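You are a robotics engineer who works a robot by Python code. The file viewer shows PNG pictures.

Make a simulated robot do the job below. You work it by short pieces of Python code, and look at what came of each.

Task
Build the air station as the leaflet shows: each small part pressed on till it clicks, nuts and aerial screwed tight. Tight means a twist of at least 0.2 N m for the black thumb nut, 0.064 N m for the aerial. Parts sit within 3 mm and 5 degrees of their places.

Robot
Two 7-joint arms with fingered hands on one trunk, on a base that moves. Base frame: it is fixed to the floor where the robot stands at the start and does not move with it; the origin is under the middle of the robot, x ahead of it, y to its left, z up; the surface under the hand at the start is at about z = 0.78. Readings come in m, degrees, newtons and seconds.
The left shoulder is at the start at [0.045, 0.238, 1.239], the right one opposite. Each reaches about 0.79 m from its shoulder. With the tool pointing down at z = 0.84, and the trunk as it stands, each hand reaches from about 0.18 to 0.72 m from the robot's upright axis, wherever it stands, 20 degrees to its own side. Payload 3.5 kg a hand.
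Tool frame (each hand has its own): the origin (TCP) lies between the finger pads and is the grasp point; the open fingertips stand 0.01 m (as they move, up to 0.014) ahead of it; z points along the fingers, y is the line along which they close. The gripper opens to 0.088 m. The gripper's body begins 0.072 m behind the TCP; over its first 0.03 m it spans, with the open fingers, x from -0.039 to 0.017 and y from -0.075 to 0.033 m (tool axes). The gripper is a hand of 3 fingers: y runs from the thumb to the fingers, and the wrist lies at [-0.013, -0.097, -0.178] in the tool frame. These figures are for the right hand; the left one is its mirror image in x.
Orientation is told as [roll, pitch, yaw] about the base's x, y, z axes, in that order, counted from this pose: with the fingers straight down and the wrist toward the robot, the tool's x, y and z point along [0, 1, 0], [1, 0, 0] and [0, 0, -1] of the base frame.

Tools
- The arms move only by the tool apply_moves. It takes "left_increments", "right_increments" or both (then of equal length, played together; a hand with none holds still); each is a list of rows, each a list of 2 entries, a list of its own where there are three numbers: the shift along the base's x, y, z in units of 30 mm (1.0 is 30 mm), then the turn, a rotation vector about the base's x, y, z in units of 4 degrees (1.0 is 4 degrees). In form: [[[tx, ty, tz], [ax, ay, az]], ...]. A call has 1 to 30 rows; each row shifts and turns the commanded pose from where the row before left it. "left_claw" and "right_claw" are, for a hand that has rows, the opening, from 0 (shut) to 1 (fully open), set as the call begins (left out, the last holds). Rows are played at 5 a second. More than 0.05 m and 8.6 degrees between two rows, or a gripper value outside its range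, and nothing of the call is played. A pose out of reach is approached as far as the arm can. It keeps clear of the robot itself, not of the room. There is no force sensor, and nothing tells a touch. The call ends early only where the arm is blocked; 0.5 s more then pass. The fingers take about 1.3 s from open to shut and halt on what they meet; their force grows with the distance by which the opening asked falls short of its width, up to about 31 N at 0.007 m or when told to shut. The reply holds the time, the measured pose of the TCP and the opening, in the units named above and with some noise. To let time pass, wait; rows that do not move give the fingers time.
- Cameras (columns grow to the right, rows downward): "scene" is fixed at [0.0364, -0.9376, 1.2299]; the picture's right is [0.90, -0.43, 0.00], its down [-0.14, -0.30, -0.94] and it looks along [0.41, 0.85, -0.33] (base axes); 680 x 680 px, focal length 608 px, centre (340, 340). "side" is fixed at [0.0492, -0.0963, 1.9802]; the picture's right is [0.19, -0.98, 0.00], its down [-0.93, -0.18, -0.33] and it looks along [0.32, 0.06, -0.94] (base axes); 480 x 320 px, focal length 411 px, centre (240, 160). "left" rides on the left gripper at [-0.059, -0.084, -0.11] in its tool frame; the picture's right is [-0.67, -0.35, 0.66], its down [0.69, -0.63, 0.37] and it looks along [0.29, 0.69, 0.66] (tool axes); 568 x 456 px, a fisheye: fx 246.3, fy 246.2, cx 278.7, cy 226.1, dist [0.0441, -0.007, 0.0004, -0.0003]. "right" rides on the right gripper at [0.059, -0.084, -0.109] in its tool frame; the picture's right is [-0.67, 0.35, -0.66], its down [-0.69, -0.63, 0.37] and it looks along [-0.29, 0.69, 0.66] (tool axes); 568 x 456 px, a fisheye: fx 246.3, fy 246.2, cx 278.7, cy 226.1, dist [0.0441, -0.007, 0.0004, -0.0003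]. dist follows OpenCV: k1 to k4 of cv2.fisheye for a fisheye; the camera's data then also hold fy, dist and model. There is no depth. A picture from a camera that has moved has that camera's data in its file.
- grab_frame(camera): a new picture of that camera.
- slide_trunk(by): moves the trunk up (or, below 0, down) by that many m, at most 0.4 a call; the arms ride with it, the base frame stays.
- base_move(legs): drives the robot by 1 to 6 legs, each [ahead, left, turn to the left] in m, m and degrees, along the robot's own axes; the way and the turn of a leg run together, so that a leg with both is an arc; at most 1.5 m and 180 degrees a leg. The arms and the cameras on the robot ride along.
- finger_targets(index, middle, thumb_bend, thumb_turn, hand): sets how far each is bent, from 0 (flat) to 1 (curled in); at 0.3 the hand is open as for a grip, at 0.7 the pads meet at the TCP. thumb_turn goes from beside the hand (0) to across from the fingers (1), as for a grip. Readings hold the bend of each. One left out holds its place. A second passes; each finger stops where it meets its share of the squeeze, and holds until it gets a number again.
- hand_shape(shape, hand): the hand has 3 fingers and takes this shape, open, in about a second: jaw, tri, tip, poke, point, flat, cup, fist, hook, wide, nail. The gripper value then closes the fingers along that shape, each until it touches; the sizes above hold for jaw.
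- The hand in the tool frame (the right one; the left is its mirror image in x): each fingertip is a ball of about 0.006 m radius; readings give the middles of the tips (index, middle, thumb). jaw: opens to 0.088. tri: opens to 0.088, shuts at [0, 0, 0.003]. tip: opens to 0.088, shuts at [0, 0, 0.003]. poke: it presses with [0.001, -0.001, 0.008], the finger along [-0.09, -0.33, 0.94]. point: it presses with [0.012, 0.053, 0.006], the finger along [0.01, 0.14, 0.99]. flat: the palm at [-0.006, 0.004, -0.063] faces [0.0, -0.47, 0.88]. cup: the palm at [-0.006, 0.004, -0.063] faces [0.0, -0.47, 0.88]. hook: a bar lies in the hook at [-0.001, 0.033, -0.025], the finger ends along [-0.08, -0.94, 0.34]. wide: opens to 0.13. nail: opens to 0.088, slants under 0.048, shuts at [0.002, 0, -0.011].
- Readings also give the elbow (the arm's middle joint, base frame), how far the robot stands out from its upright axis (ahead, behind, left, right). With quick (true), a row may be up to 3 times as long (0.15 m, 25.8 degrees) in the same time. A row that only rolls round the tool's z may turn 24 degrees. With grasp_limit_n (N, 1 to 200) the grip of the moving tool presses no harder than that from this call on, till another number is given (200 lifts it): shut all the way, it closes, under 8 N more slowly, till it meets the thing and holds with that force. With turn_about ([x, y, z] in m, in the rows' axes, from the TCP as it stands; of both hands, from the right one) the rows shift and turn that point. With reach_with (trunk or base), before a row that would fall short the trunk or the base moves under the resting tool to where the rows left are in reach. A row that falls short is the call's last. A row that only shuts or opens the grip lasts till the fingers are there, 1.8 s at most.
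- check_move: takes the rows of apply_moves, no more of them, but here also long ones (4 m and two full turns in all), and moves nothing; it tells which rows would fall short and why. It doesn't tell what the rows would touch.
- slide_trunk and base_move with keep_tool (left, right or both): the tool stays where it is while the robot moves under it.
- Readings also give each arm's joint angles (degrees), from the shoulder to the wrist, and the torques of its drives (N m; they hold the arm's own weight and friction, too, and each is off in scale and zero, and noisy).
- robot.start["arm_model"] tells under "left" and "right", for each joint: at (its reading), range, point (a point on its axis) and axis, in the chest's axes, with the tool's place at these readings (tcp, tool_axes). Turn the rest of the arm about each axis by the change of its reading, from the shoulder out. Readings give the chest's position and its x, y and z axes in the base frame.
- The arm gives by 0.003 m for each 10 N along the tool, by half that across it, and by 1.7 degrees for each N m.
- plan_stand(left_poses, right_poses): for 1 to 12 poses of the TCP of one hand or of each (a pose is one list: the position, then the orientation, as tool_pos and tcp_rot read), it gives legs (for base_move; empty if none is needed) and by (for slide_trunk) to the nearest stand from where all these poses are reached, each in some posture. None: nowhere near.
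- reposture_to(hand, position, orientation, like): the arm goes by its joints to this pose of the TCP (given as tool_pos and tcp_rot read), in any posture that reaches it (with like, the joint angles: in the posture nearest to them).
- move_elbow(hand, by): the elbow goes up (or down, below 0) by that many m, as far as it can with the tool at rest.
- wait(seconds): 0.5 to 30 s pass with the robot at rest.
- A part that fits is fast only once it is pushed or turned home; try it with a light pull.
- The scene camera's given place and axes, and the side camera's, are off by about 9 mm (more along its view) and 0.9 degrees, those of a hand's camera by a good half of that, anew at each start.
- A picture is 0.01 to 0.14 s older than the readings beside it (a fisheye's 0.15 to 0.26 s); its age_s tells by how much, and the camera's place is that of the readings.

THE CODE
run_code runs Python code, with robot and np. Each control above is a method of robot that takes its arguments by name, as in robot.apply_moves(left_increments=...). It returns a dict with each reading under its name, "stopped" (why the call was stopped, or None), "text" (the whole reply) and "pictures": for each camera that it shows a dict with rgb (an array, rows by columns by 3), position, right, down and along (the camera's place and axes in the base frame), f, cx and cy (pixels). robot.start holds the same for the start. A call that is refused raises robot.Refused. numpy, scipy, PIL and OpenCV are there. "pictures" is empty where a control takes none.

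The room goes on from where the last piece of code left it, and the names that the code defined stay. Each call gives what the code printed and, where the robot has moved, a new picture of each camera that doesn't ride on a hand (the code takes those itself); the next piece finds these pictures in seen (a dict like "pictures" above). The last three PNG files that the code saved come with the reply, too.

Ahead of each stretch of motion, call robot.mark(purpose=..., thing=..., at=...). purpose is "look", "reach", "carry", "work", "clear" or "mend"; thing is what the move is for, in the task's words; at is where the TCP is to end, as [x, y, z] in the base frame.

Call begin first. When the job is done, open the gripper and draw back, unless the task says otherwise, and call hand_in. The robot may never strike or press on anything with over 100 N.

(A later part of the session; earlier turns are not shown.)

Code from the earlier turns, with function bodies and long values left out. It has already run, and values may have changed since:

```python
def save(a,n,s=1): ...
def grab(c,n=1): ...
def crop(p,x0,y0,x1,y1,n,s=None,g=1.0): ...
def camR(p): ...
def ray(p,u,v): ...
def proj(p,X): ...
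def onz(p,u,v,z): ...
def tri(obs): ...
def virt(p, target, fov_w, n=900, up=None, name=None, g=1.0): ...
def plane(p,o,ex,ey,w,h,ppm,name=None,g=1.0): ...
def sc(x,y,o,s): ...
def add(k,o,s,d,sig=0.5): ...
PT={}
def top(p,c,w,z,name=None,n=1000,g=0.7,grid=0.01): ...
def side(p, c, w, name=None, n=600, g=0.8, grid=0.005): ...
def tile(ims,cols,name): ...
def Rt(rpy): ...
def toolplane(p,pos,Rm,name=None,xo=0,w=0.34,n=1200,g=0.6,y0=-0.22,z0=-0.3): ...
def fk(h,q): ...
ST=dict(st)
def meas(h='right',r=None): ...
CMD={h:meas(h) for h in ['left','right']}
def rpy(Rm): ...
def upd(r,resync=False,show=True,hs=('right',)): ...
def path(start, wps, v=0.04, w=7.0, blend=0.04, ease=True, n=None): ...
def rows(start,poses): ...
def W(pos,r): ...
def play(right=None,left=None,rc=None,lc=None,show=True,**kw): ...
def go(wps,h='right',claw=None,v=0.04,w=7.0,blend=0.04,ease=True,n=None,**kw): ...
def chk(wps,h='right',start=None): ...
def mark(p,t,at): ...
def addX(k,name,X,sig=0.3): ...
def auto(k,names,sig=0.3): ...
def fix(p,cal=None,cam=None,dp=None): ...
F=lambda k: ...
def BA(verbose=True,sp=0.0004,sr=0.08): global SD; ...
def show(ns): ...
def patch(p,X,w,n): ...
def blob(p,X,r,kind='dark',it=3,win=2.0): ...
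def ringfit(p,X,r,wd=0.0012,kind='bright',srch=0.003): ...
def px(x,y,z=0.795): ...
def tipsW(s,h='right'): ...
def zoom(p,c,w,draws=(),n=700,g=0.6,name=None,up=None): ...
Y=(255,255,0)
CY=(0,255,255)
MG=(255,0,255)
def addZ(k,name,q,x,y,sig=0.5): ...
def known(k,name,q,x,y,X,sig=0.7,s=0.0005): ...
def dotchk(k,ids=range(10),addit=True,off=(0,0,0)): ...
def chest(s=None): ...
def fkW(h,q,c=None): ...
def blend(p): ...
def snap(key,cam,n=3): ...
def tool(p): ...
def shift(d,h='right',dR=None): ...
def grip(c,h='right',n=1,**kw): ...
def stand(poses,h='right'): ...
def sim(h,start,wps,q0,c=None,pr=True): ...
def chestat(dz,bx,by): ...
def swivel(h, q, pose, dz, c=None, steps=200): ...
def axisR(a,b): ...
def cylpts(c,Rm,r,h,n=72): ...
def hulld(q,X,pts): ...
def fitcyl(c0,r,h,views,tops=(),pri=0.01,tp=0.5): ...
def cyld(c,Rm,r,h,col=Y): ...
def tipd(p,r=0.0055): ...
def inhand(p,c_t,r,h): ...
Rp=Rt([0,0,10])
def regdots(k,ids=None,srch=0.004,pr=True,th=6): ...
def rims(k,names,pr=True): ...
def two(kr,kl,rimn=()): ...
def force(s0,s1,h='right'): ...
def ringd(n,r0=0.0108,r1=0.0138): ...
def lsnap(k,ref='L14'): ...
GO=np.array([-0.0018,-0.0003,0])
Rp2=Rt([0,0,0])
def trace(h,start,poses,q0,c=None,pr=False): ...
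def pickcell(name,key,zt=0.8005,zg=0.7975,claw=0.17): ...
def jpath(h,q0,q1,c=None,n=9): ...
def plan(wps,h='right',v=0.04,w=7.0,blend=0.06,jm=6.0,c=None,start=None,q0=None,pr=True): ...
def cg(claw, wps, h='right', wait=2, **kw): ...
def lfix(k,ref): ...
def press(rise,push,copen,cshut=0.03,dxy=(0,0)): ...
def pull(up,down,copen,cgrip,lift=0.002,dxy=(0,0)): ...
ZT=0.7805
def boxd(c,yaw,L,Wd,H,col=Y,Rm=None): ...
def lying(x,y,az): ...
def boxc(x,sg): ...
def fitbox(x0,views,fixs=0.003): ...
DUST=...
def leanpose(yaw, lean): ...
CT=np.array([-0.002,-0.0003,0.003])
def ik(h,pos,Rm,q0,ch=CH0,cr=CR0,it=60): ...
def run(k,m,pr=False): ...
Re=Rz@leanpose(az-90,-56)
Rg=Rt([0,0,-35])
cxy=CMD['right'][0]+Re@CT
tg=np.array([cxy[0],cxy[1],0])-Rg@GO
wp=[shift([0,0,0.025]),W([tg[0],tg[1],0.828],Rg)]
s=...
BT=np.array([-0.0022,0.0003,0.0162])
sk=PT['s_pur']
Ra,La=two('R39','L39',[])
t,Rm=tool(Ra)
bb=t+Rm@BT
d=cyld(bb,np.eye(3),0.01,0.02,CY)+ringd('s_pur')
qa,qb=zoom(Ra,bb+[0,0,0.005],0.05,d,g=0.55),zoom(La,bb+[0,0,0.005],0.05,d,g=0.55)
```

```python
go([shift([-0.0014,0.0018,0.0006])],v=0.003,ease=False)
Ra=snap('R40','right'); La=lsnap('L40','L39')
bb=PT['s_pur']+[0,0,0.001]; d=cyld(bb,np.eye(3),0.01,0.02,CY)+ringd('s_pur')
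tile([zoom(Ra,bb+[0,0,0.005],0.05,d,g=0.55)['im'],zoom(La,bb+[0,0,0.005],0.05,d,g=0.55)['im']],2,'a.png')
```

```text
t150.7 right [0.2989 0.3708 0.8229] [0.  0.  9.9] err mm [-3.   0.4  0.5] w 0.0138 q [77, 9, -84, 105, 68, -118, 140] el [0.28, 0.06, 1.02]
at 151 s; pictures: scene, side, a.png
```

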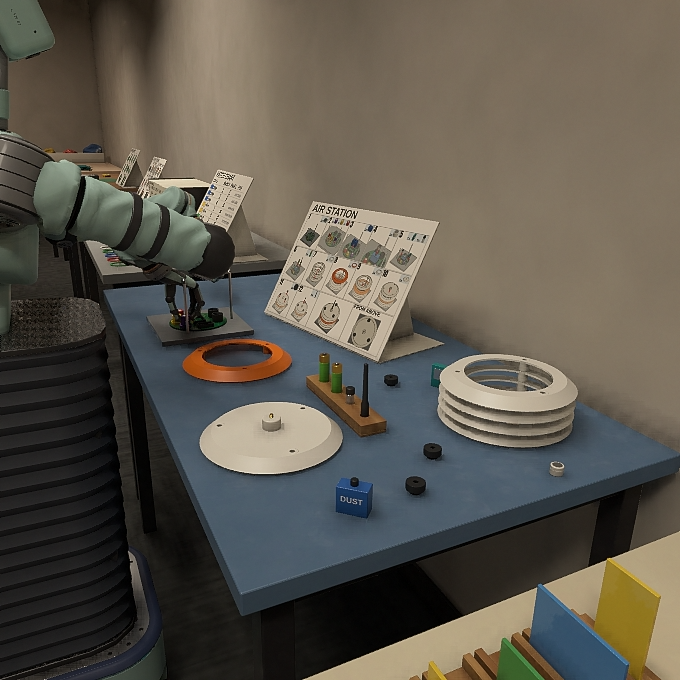

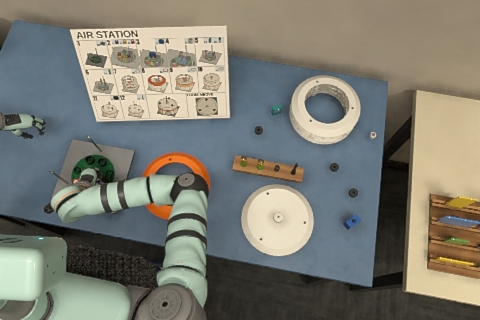

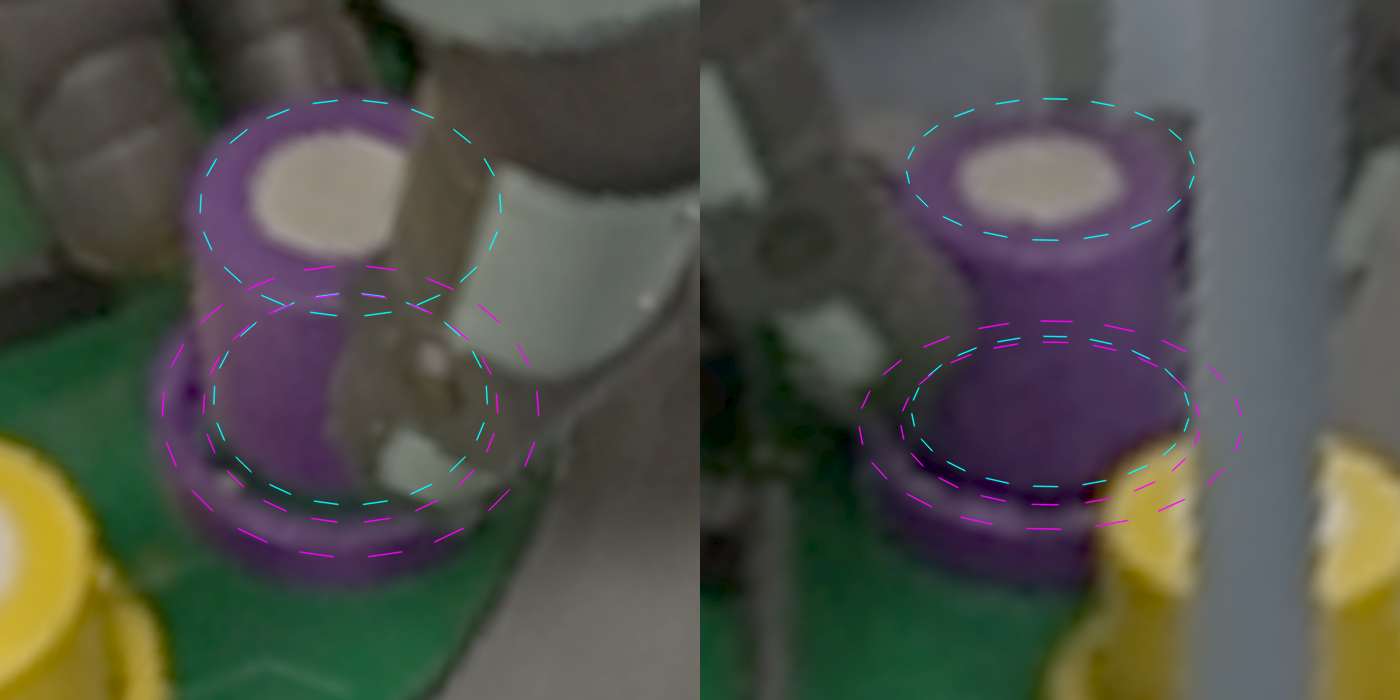

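```python
mark('work','purple gas sensor',CMD['right'][0]-[0,0,0.006])
go([shift([-0.0002,0,-0.0056])],v=0.004,ease=False)
press(0.8304-CMD['right'][0][2],0.013,0.33,dxy=(0.0005,-0.0007))
pull(0.014,0.0152,0.33,0.18)
b=PT['s_pur']-[0,0,0.006]; d=cyld(b,np.eye(3),0.01,0.02,CY)+ringd('s_pur')
tile([zoom(lfix(k,'L39'),b+[0,0,0.012],0.04,d,g=0.6,n=400)['im'] for k in ('Lp0','Lp1','Lp2','Lp3')],4,'a.png')
```

```text
t151.3 right [0.2996 0.3713 0.8169] [0.1 0.1 9.9] err mm [-2.1  0.9  0.1] w 0.0138 q [77, 9, -84, 104, 67, -117, 139] el [0.28, 0.06, 1.02]
t155.8 right [0.3009 0.3722 0.8272] [ 0.2 -0.4 10. ] err mm [-1.3  2.5  9.8] w 0.003 q [77, 9, -83, 105, 68, -118, 139] el [0.28, 0.06, 1.02]
press force [-0.2  1.2 16.8] [0.7, 0.7, 0.73, 1.0]
grip force [ 1.6  2.3 -1.5]
t160.3 right [0.2981 0.3714 0.8185] [-0.1 -0.1  9.9] err mm [-4.1  1.7  0.3] w 0.0173 q [76, 9, -84, 105, 67, -117, 139] el [0.28, 0.07, 1.02]
pull force [ 1.  -1.3 -0.2] [0.63, 0.62, 0.62, 1.0]
at 160 s; pictures: scene, side, a.png
```

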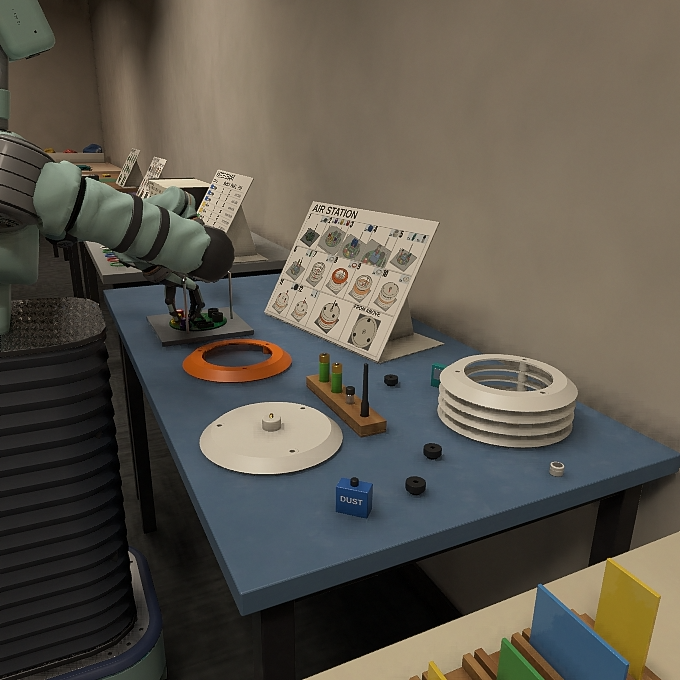

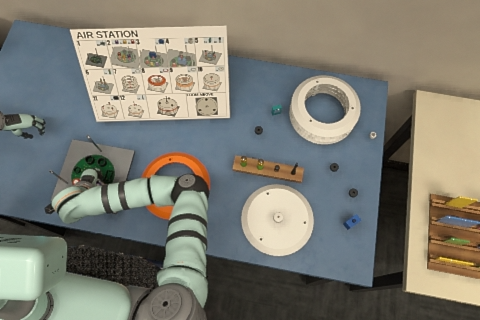

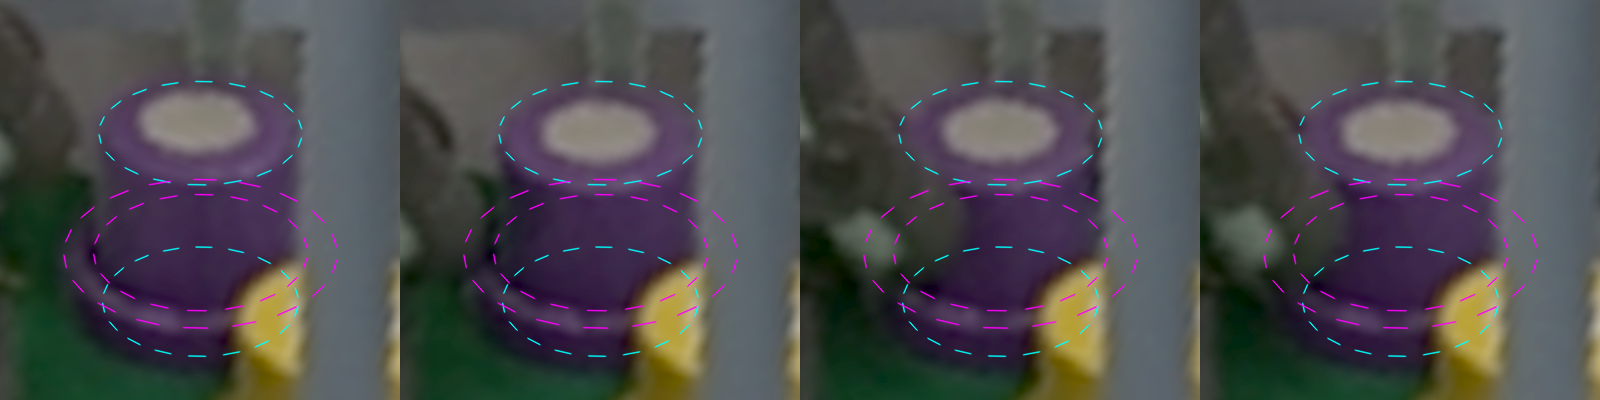

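```python
CT_D=np.array([-0.002,0,0.0034+0.0275])  # box bottom centre in tool
p0=CMD['right'][0]
for yaw in (DUST[2]+90,DUST[2]-90):
    Rg=Rt([0,0,yaw]); tg=np.array([DUST[0],DUST[1],ZT])-Rg@CT_D
    mid=[W([0.40,0.2,0.955],[0,0,15]),W([0.44,-0.12,0.95],[0,0,30])] if yaw>0 else [W([0.40,0.2,0.955],[0,0,-5]),W([0.42,-0.15,0.95],[0,0,-70])]
    wp=[W([p0[0],p0[1],0.955],Rp)]+mid+[W(tg+[0,0,0.08],Rg)]
    plan(wp); plan([W(tg,Rg),W(tg+[0,0,0.08],Rg)]+mid[::-1]+[W([0.335,0.4,0.975],Rp2)],start=wp[-1],q0=plan.q)
zs=PT['s_pur'][2]
dd=boxd([0.3352,0.400,zs],90,0.0475,0.029,0,MG)+boxd([0.341,0.351,zs+0.002],0,0.0355,0.019,0,MG)
tile([top(F('R38'),[0.338,0.385],0.11,zs,n=750,grid=0.005),top(F('L1'),[0.338,0.385],0.11,zs,n=750,grid=0.005)],2,'a.png')
```

```text
rows 42 q2 max 85 q range [7, 9, -84, 55, 67, -129, -50] [89, 85, 4, 126, 143, -66, 145] end [14, 79, 2, 55, 143, -97, -50] ikerr 0.0001 elbow z min 1.02 end el [ 0.05 -0.28  1.08]
rows 43 q2 max 85 q range [7, 8, -70, 50, 81, -131, -57] [98, 85, 4, 126, 143, -66, 151] end [98, 8, -70, 98, 99, -131, 151] ikerr 0.0001 elbow z min 1.05 end el [0.3  0.11 1.14]
rows 33 q2 max 91 q range [74, 9, -112, 73, 67, -131, 139] [90, 91, -64, 126, 121, -104, 172] end [89, 87, -112, 73, 121, -104, 170] ikerr 0.0001 elbow z min 1.02 end el [ 0.15 -0.25  1.2 ]
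rows 32 q2 max 87 q range [86, 11, -130, 68, 86, -104, 139] [129, 87, -97, 126, 123, -82, 170] end [129, 11, -97, 98, 103, -87, 143] ikerr 0.0001 elbow z min 1.18 end el [0.27 0.13 1.28]
at 160 s; pictures: a.png
```

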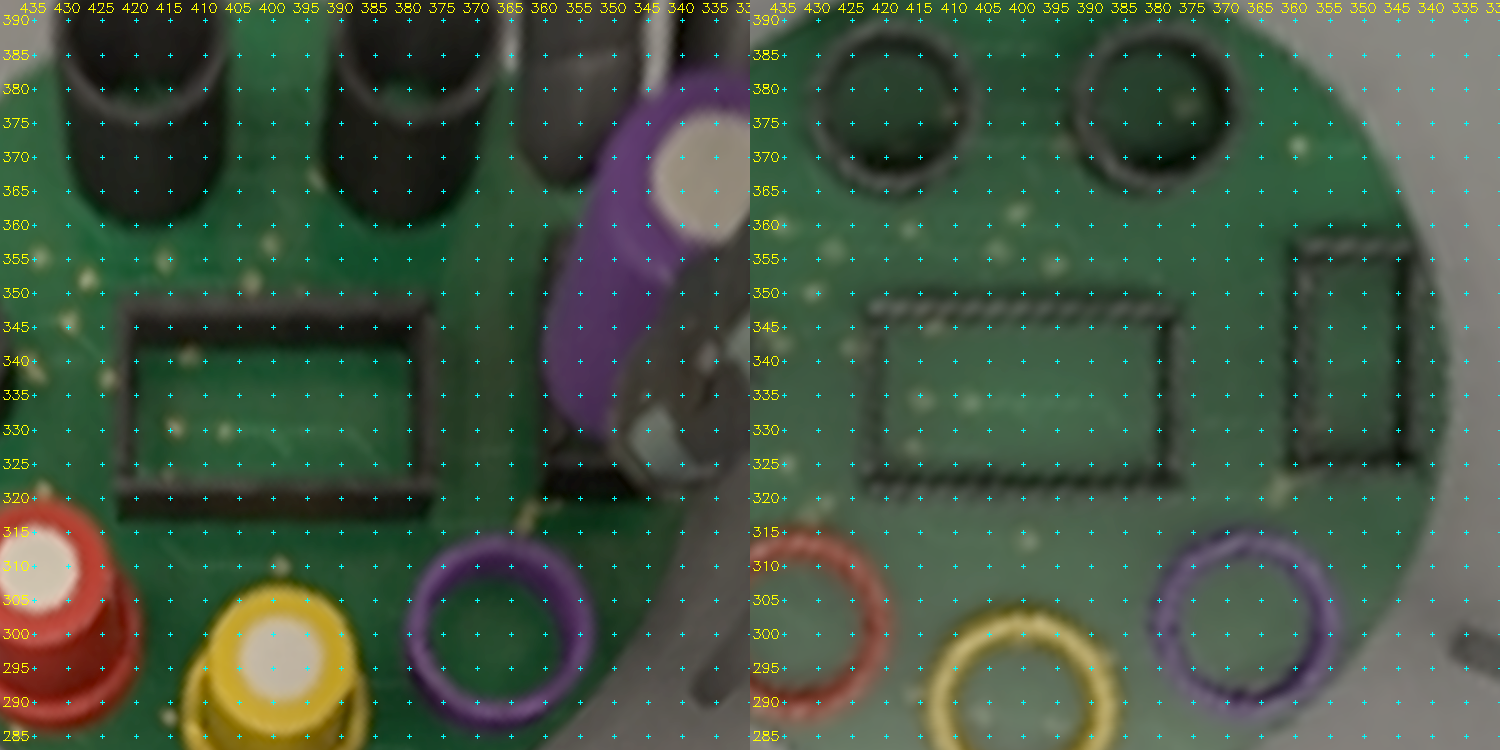

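```python
PT['s_dust']=np.array([0.3352,0.3999,zs]); PT['s_radio']=np.array([0.341,0.3512,zs+0.002])
Rg=Rt([0,0,DUST[2]+90]); tg=np.array([DUST[0],DUST[1],ZT])-Rg@CT_D
mark('clear','purple gas sensor',[p0[0],p0[1],0.955])
cg(0.33,[W([p0[0],p0[1],0.90],Rp)],wait=1,v=0.04)
mark('reach','dust sensor',tg)
wp=[W([p0[0],p0[1],0.965],Rp),W([0.41,0.2,0.96],[0,0,15]),W([0.45,-0.12,0.96],[0,0,25]),W([0.39,-0.31,0.94],[0,0,38]),W(tg+[0,0,0.075],Rg)]
s=plan(wp,blend=0.035,jm=7); rr=chk(wp+[W(tg,Rg)])
if 'every row' in rr['text']:
    play(right=s,rc=0.45)
    go([W(tg+[0,0,0.03],Rg)],v=0.02)
    Ra=snap('R41','right'); Sx=snap('Sx','scene'); cd=np.array([DUST[0],DUST[1],ZT]); d=boxd(cd,*DUST[2:])+tipd(Ra)
    qa,qb=zoom(Ra,cd+[0,0,0.028],0.085,d),zoom(Sx,cd+[0,0,0.035],0.1,d); tile([qa['im'],qb['im']],2,'a.png')
```

```text
t162.2 right [0.2996 0.37   0.9018] [ 0.  -0.1  9.9] err mm [-2.6  0.3  1.8] w 0.0297 q [85, 11, -75, 111, 84, -129, 146] el [0.3, 0.07, 1.07]
rows 33 q2 max 81 q range [14, 11, -75, 55, 82, -131, -47] [91, 81, 8, 124, 138, -73, 147] end [14, 75, 8, 55, 138, -101, -47] ikerr 0.0001 elbow z min 1.06 end el [ 0.05 -0.27  1.06]
every row is in reach
right fingertips at the last pose, as now bent (base frame): [[0.347, -0.352, 0.809], [0.357, -0.362, 0.809], [0.321, -0.385, 0.81]]
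t170.3 right [ 0.3367 -0.371   0.8868] [ 0.5 -0.2 44.7] err mm [-1.5  0.6  0.4] w 0.0399 q [12, 75, 9, 57, 138, -100, -46] el [0.04, -0.28, 1.06]
t171.6 right [ 0.3362 -0.3696  0.8427] [ 0.4 -0.2 44.8] err mm [-2.   2.   1.3] w 0.0399 q [14, 70, 8, 53, 134, -98, -51] el [0.05, -0.27, 1.04]
at 172 s; pictures: scene, side, a.png
```

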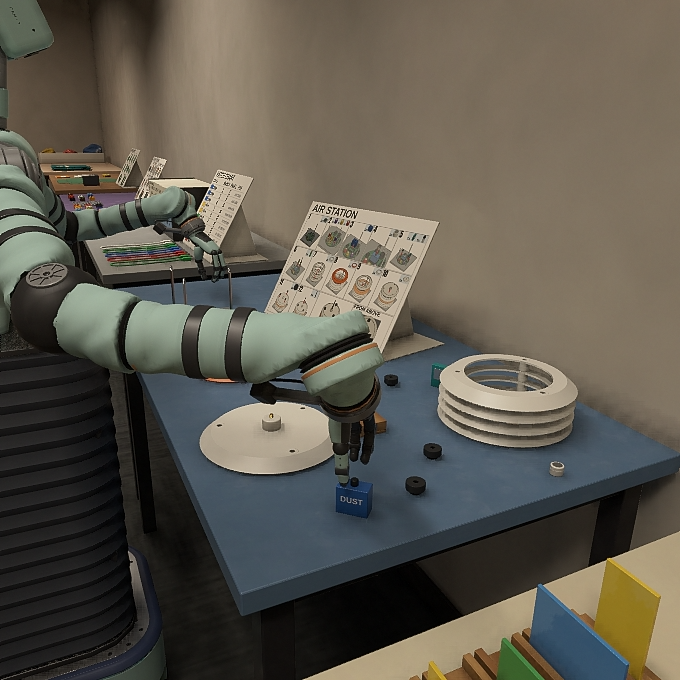

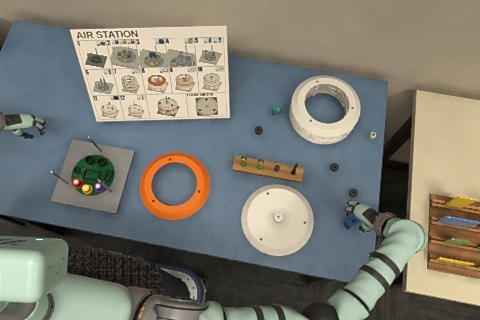

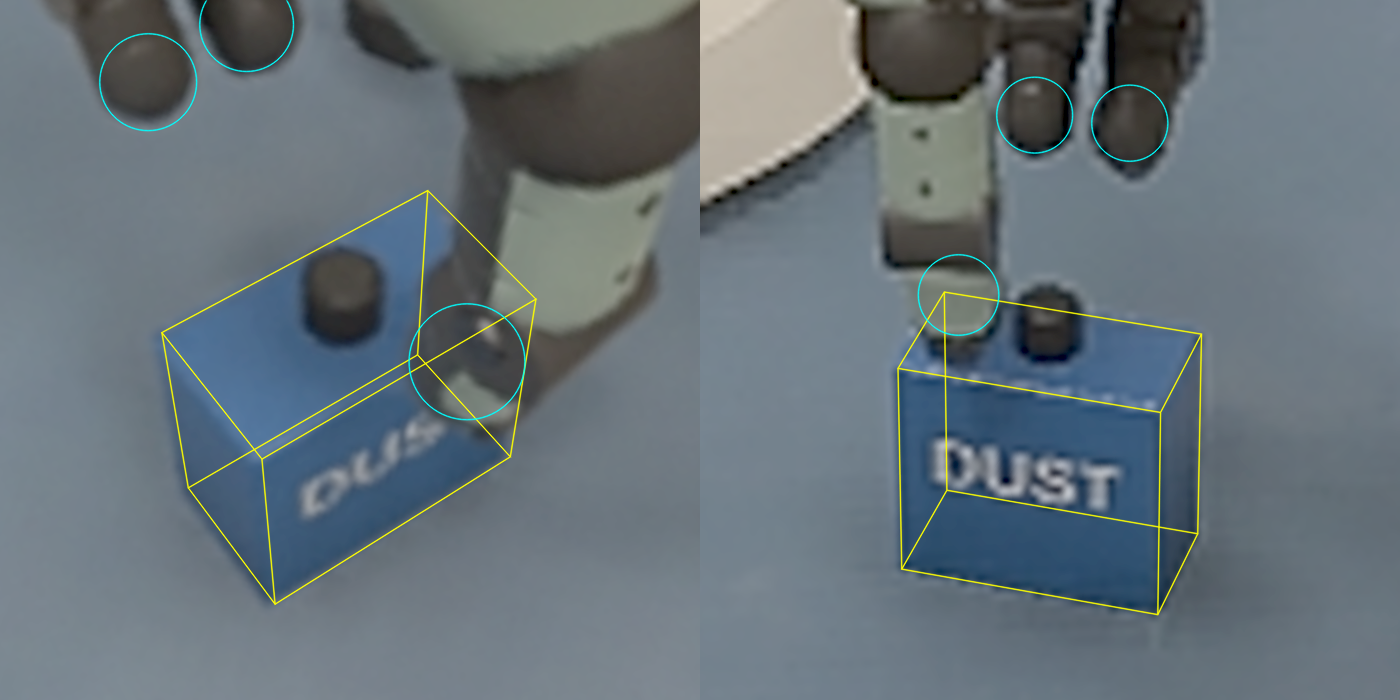

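```python
t,Rm=tool(Ra); go([shift(tg-t)],v=0.012,show=False); grip(0.222); print(ST['right_bend'])
mark('carry','dust sensor',[0.335,0.402,0.829])
go([shift([0,0,0.04])],v=0.02); print(ST['right_bend'])
def dustd(p,ct=CT_D,dyaw=0,col=Y):
    t,Rm=tool(p); return boxd(t+Rm@ct,rpy(Rm)[2]+90+dyaw,*DUST[3:],col)
Ra=snap('R42','right',2); Sx=snap('Sx','scene',2); t,Rm=tool(Ra)
tile([zoom(Ra,t-[0,0,0.012],0.07,dustd(Ra))['im'],zoom(Sx,t-[0,0,0.012],0.08,dustd(Ra))['im']],2,'a.png')
```

```text
t174.7 right [ 0.338  -0.373   0.8119] [ 0.4 -0.3 44.8] err mm [-2.6  0.5  1.2] w 0.0204 q [17, 67, 6, 48, 130, -97, -56] el [0.06, -0.26, 1.03]
[0.63, 0.63, 0.6, 1.0]
t175.9 right [ 0.339  -0.373   0.8517] [ 0.4 -0.2 44.8] err mm [-1.6  0.5  1. ] w 0.0193 q [15, 71, 8, 53, 134, -99, -50] el [0.06, -0.27, 1.05]
[0.62, 0.62, 0.6, 1.0]
at 176 s; pictures: scene, side, a.png
```

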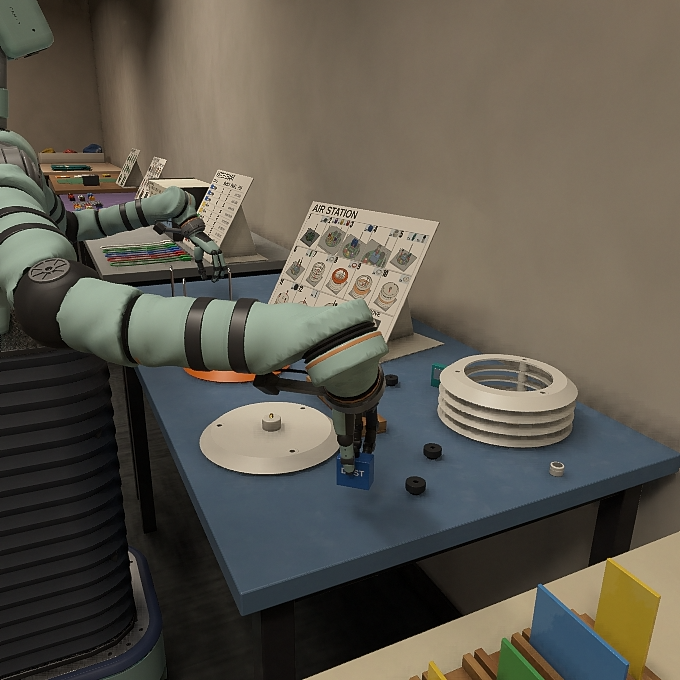

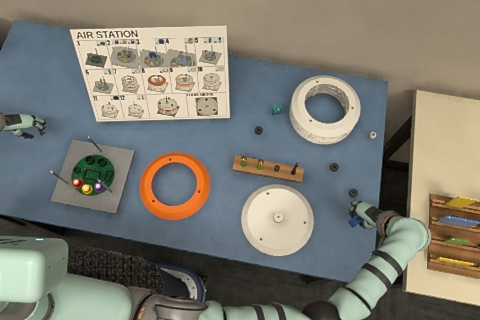

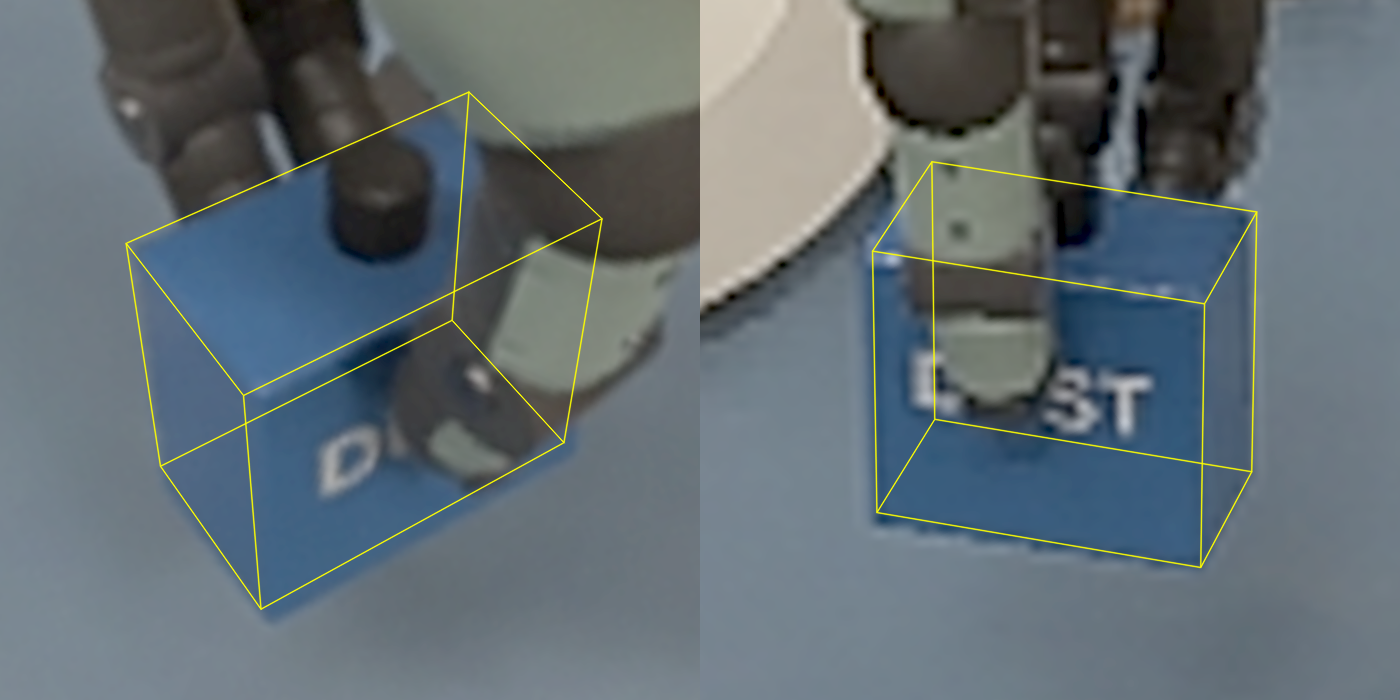

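```python
CT_D=np.array([-0.0022,-0.0012,0.031]); sk=PT['s_dust']; tp=sk-Rp2@CT_D; p0=CMD['right'][0]
wp=[W([0.36,-0.33,0.93],[0,0,38]),W([0.45,-0.12,0.965],[0,0,25]),W([0.41,0.18,0.975],[0,0,15]),W([tp[0],tp[1],0.975],[0,0,2])]
s=plan(wp,jm=7); play(right=s); print(ST['right_bend'])
if np.linalg.norm(meas()[0]-CMD['right'][0])<0.005:
    go([W([tp[0]+0.002,tp[1]-0.001,0.89],Rp2)],v=0.025)
    Ra=snap('R43','right'); regdots('R43'); 
    for n,X in [('c_red','s_red'),('c_yel','s_yel'),('c_pur','s_pur')]:
        PT[n]=PT[X]+[0,0,0.014]
        for k in ['R43','L39']+(['R38'] if n!='c_pur' else []):
            if k=='L39' : continue
            addX(k,n,blob(F(k),PT[n],0.006,'white',win=1.5))
    BA(sp=0.0006,verbose=False); Ra=F('R43'); t,Rm=tool(Ra); print(t+Rm@CT_D,sk); show(['c_red','c_yel'])
    go([shift(sk+[0,0,0.004]-(t+Rm@CT_D))],v=0.018)
    Ra,La=two('R44','L44'); t,Rm=tool(Ra); bb=t+Rm@CT_D; print(bb)
    ds=boxd(sk,90,0.0467,0.029,0,MG)+boxd(sk,90,0.0413,0.0234,0,MG); d=dustd(Ra,CT_D,col=CY)+ds
    qa,qb=zoom(Ra,bb+[0,0,0.012],0.07,d,g=0.55,n=780),zoom(La,bb+[0,0,0.012],0.07,d,g=0.55,n=780); tile([qa['im'],qb['im']],2,'a.png')
```

```text
rows 33 q2 max 82 q range [7, 7, -69, 53, 85, -130, -50] [97, 82, 11, 124, 134, -73, 147] end [97, 7, -69, 97, 96, -130, 147] ikerr 0.0001 elbow z min 1.05 end el [0.3  0.11 1.13]
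t184.0 right [0.3343 0.4041 0.9752] [0.1 0.1 1.8] err mm [-2.1  2.   0.2] w 0.0193 q [99, 7, -70, 97, 98, -129, 148] el [0.3, 0.11, 1.14]
[0.62, 0.62, 0.6, 1.0]
t185.6 right [0.337  0.4028 0.8894] [0.1 0.2 0. ] err mm [-1.4  1.7 -0.6] w 0.0193 q [89, 4, -77, 94, 84, -123, 147] el [0.29, 0.1, 1.08]
R43 [('d2', [1.0, -0.1]), ('d9', [0.8, -0.0])]
[0.3352 0.4005 0.8585] [0.3352 0.3999 0.8034]
c_red [0.3016 0.433  0.817 ] [0.7 0.4 1.3]
c_yel [0.2897 0.3998 0.8166] [0.7 0.5 1.3]
t186.9 right [0.3368 0.4022 0.8386] [0.1 0.2 0.1] err mm [-1.6  1.7 -0.2] w 0.0193 q [84, 3, -82, 91, 75, -116, 144] el [0.28, 0.11, 1.05]
R44 1 dots [-0.1 -0.4]
L44 11 dots [ 0.6909 -0.2364]
[0.3352 0.3998 0.8073]
at 187 s; pictures: scene, side, a.png
```

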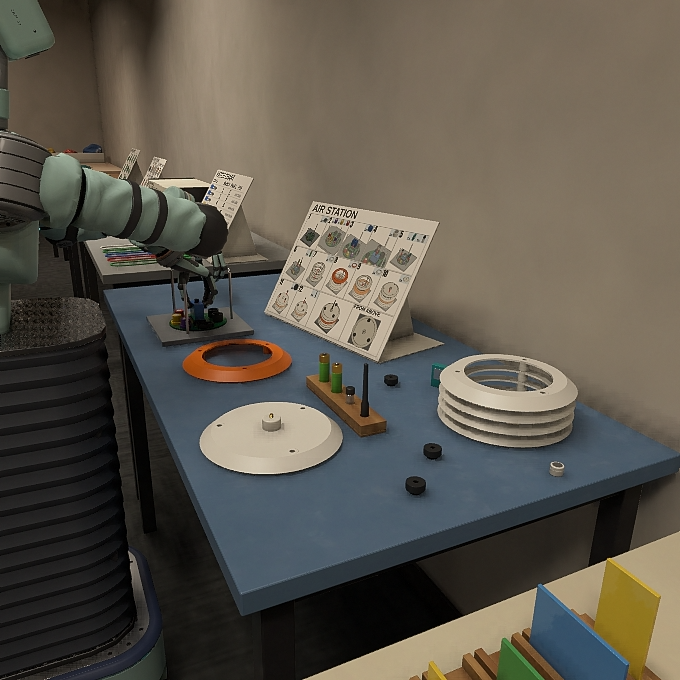

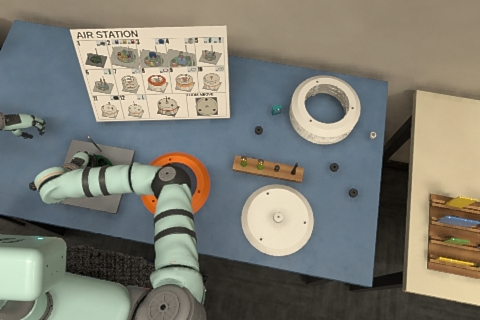

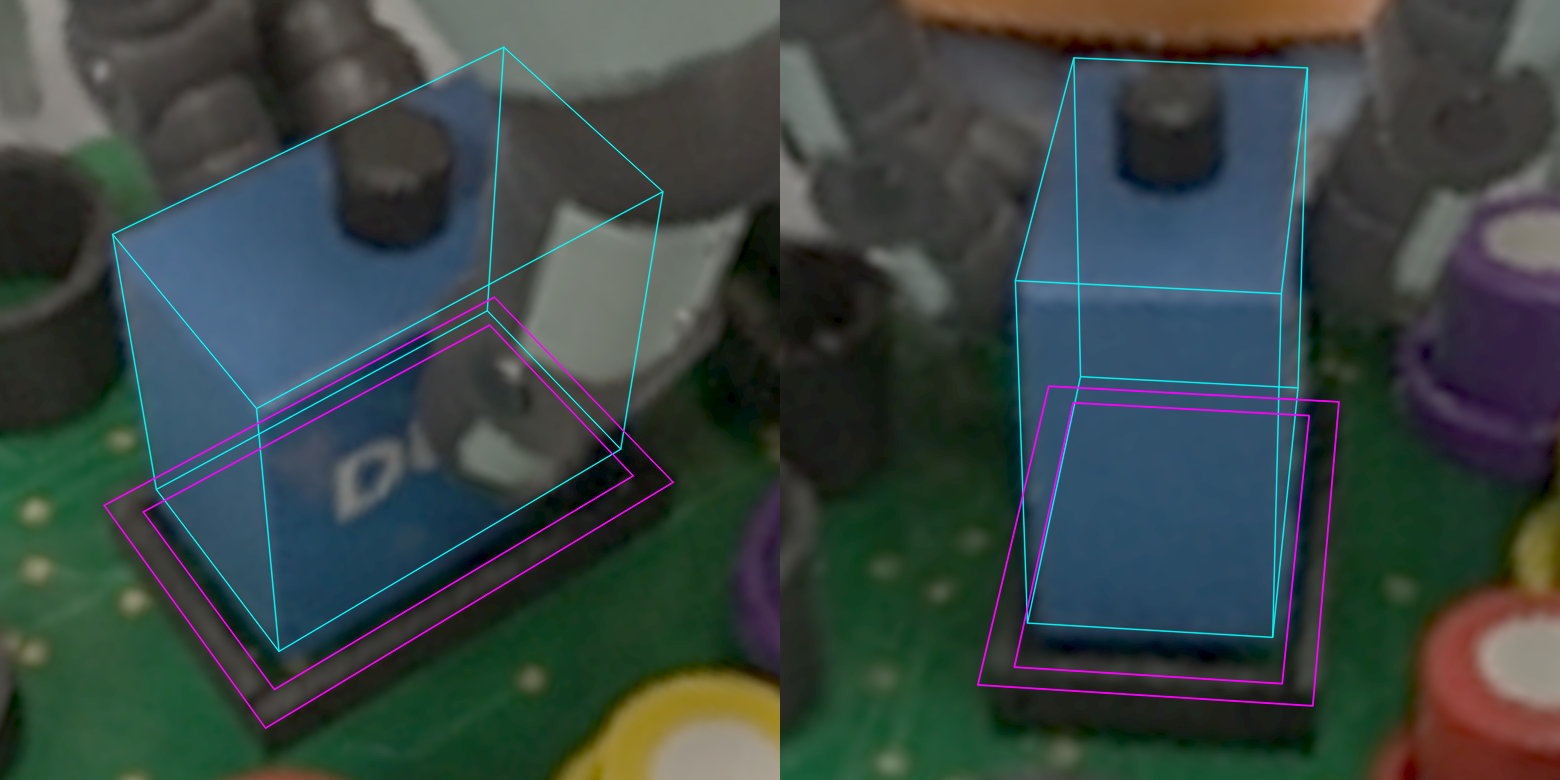

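```python
mark('work','dust sensor',CMD['right'][0]-[0,0,0.01]); s0=dict(ST)
go([shift([0.0005,0.0001,-0.008])],v=0.004,ease=False); print(force(s0,ST)); lsnap('La','L44')
f=force(s0,ST)
if f[2]<5 and meas()[0][2]-CMD['right'][0][2]<0.0025:
    cg(0.175,[shift([0,0,-0.010])],wait=1,v=0.0035,ease=False); print(force(s0,ST),ST['right_bend']); lsnap('Lb','L44')
    go([shift([0,0,0.0075])],v=0.004,ease=False); print(force(s0,ST),ST['right_bend']); lsnap('Lc','L44')
    b=sk-[0,0,0.006]; d=boxd(b,90,*DUST[3:],CY)+ds
    tile([zoom(F(k),b+[0,0,0.02],0.065,d,g=0.55,n=520)['im'] for k in ('La','Lb','Lc')],3,'a.png')
```

```text
t188.0 right [0.3357 0.4008 0.8314] [0.1 0.2 0.1] err mm [-3.2  0.2  0.6] w 0.0193 q [83, 3, -82, 90, 73, -116, 143] el [0.28, 0.1, 1.05]
[ 0.7939  0.5531 -0.1644]
t189.5 right [0.3352 0.4033 0.8249] [0.3 0.2 0.1] err mm [-3.7  2.7  4.1] w 0.0173 q [82, 2, -83, 90, 72, -114, 143] el [0.28, 0.11, 1.04]
[0.4007 1.1919 8.8987] [0.64, 0.63, 0.6, 1.0]
t190.4 right [0.3363 0.4025 0.828 ] [0.1 0.1 0.1] err mm [-2.6  1.9 -0.3] w 0.0173 q [83, 2, -83, 90, 73, -115, 143] el [0.28, 0.11, 1.05]
[-0.246   2.3125 -4.5088] [0.64, 0.63, 0.6, 1.0]
at 190 s; pictures: scene, side, a.png
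```

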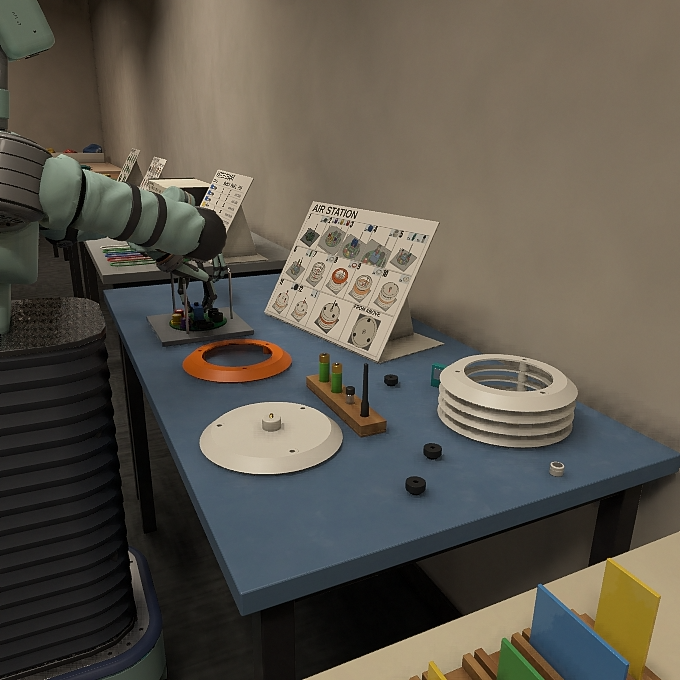

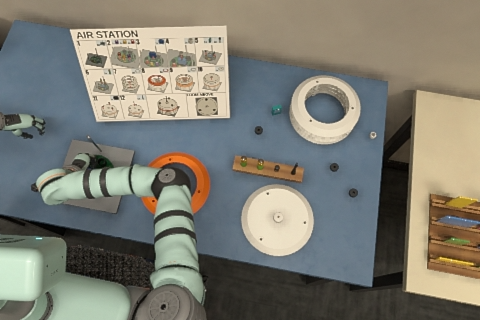

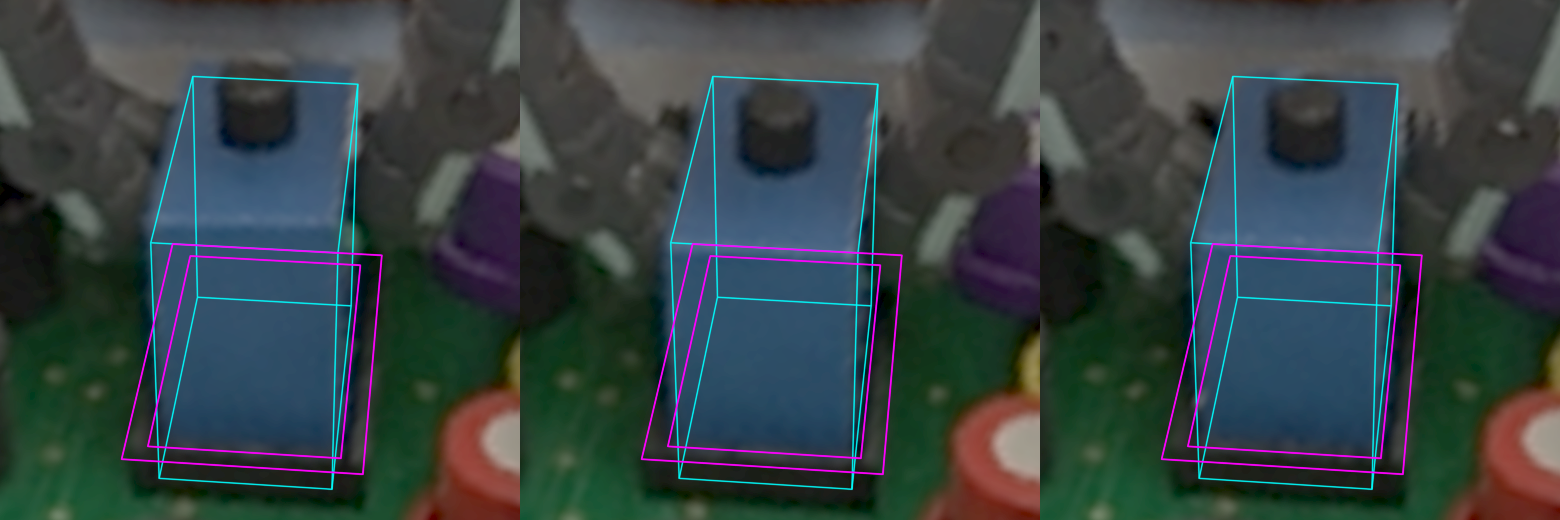

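```python
go([shift([0,0,0.001])],v=0.001,ease=False); print(force(s0,ST),ST['right_bend']); lsnap('Ld','L44')
tile([zoom(F(k),b+[0,0,0.03],0.04,d,g=0.55,n=450)['im'] for k in ('Lb','Lc','Ld')],3,'a.png')
```

```text
t191.0 right [0.3353 0.4021 0.828 ] [0.1 0.1 0.2] err mm [-3.6  1.5 -1.3] w 0.0178 q [83, 2, -83, 90, 73, -115, 143] el [0.28, 0.11, 1.05]
[ 0.3723  3.0175 -7.0526] [0.64, 0.64, 0.6, 1.0]
at 191 s; pictures: scene, side, a.png
```

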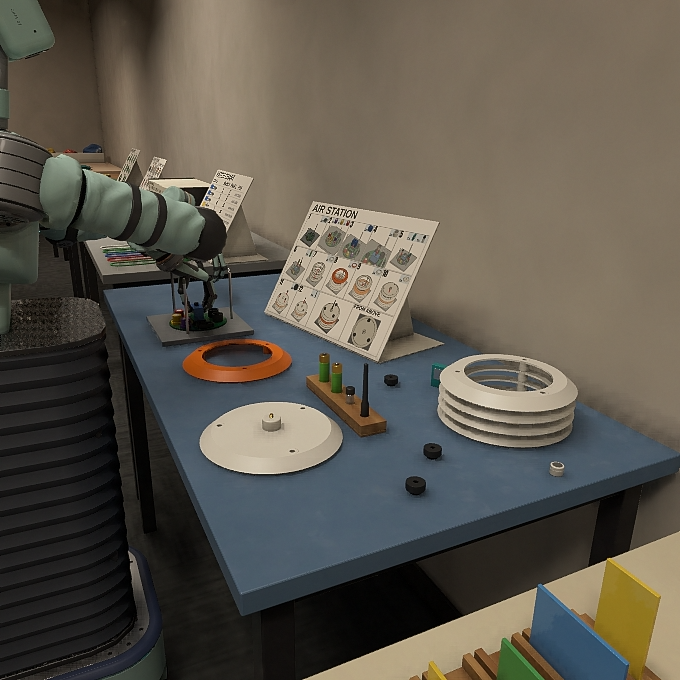

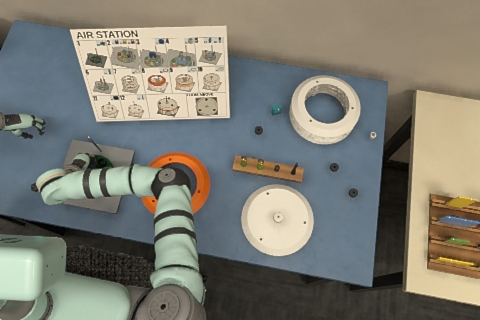

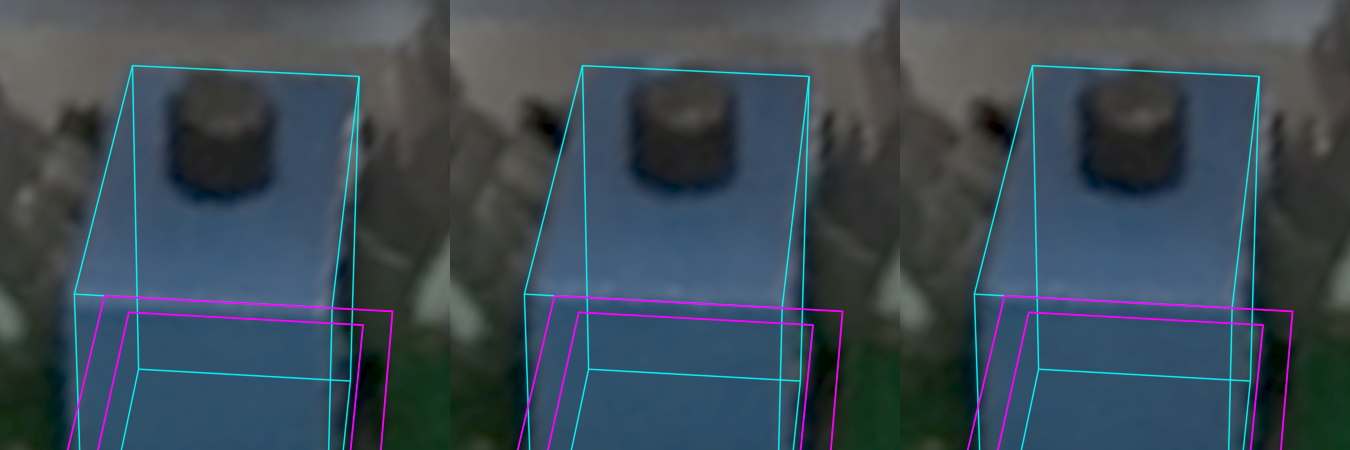

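```python
p0=CMD['right'][0]
mark('clear','dust sensor',[p0[0],p0[1],0.955])
cg(0.38,[W([p0[0],p0[1],0.89],Rp2)],wait=1,v=0.04,show=False)
Ra=snap('R45','right'); regdots('R45'); 
for n in ['c_red','c_yel']: addX('R45',n,blob(F('R45'),PT[n],0.006,'white',win=1.5))
mark('reach','white cap',[0.626,-0.412,0.792])
Rg=Rt([0,0,-20])
wp=[W([p0[0],p0[1],0.96],Rp2),W([0.44,0.2,0.96],[0,0,0]),W([0.56,-0.185,0.94],Rg)]
s=plan(wp,blend=0.035,jm=7); play(right=s)
c=(chest()[0]+[0.045,-0.21,0],chest()[1]); p1=fkW('right',ST['right_joint angles'],c)[:2]
sim('right',p1,[W([0.626,-0.412,0.792],Rg)],ST['right_joint angles'],c)
r=upd(robot.base_move(legs=[[0.045,-0.21,0]],keep_tool='left'),resync=True,hs=('right','left')); print(ST['robot x, y, heading'])
chk([W([0.626,-0.412,0.85],Rg),W([0.626,-0.412,0.791],Rg)])
Ra=snap('R46','right'); save(Ra['rgb'],'a.png',2)
```

```text
R45 []
rows 20 q2 max 70 q range [58, 4, -77, 79, 78, -129, 65] [95, 70, -41, 115, 95, -77, 149] end [58, 70, -41, 79, 78, -77, 65] ikerr 0.0001 elbow z min 1.08 end el [ 0.18 -0.23  1.1 ]
t197.9 right [ 0.5579 -0.1853  0.9405] [  0.3   0.1 -19.9] err mm [-2.1 -0.3  0.5] w 0.0344 q [58, 70, -41, 80, 79, -78, 65] el [0.18, -0.23, 1.1]
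[ 0.626 -0.412  0.792] [  0.   0. -20.] q [53, 55, -45, 57, 65, -55, 52] el [ 0.25 -0.4   1.03] min elz 1.03 err 0.000
t202.9 right [ 0.6019 -0.3961  0.941 ] [  0.3   0.  -19.8] err mm [0. 0. 0.] w 0.0344 q [58, 70, -41, 80, 79, -78, 65] el [0.23, -0.44, 1.1]
t202.9 left [0.4101 0.5813 0.8519] [ -0.2  -0.1 -50.2] err mm [0. 0. 0.] w 0.0173 q [12, 65, 13, 73, 126, -98, -38] el [0.09, 0.55, 1.01]
[-0.0225, 0.0396, -0.1]
every row is in reach
right fingertips at the last pose, as now bent (base frame): [[0.649, -0.415, 0.787], [0.644, -0.428, 0.787], [0.604, -0.404, 0.788]]
at 203 s; pictures: scene, side, a.png
```

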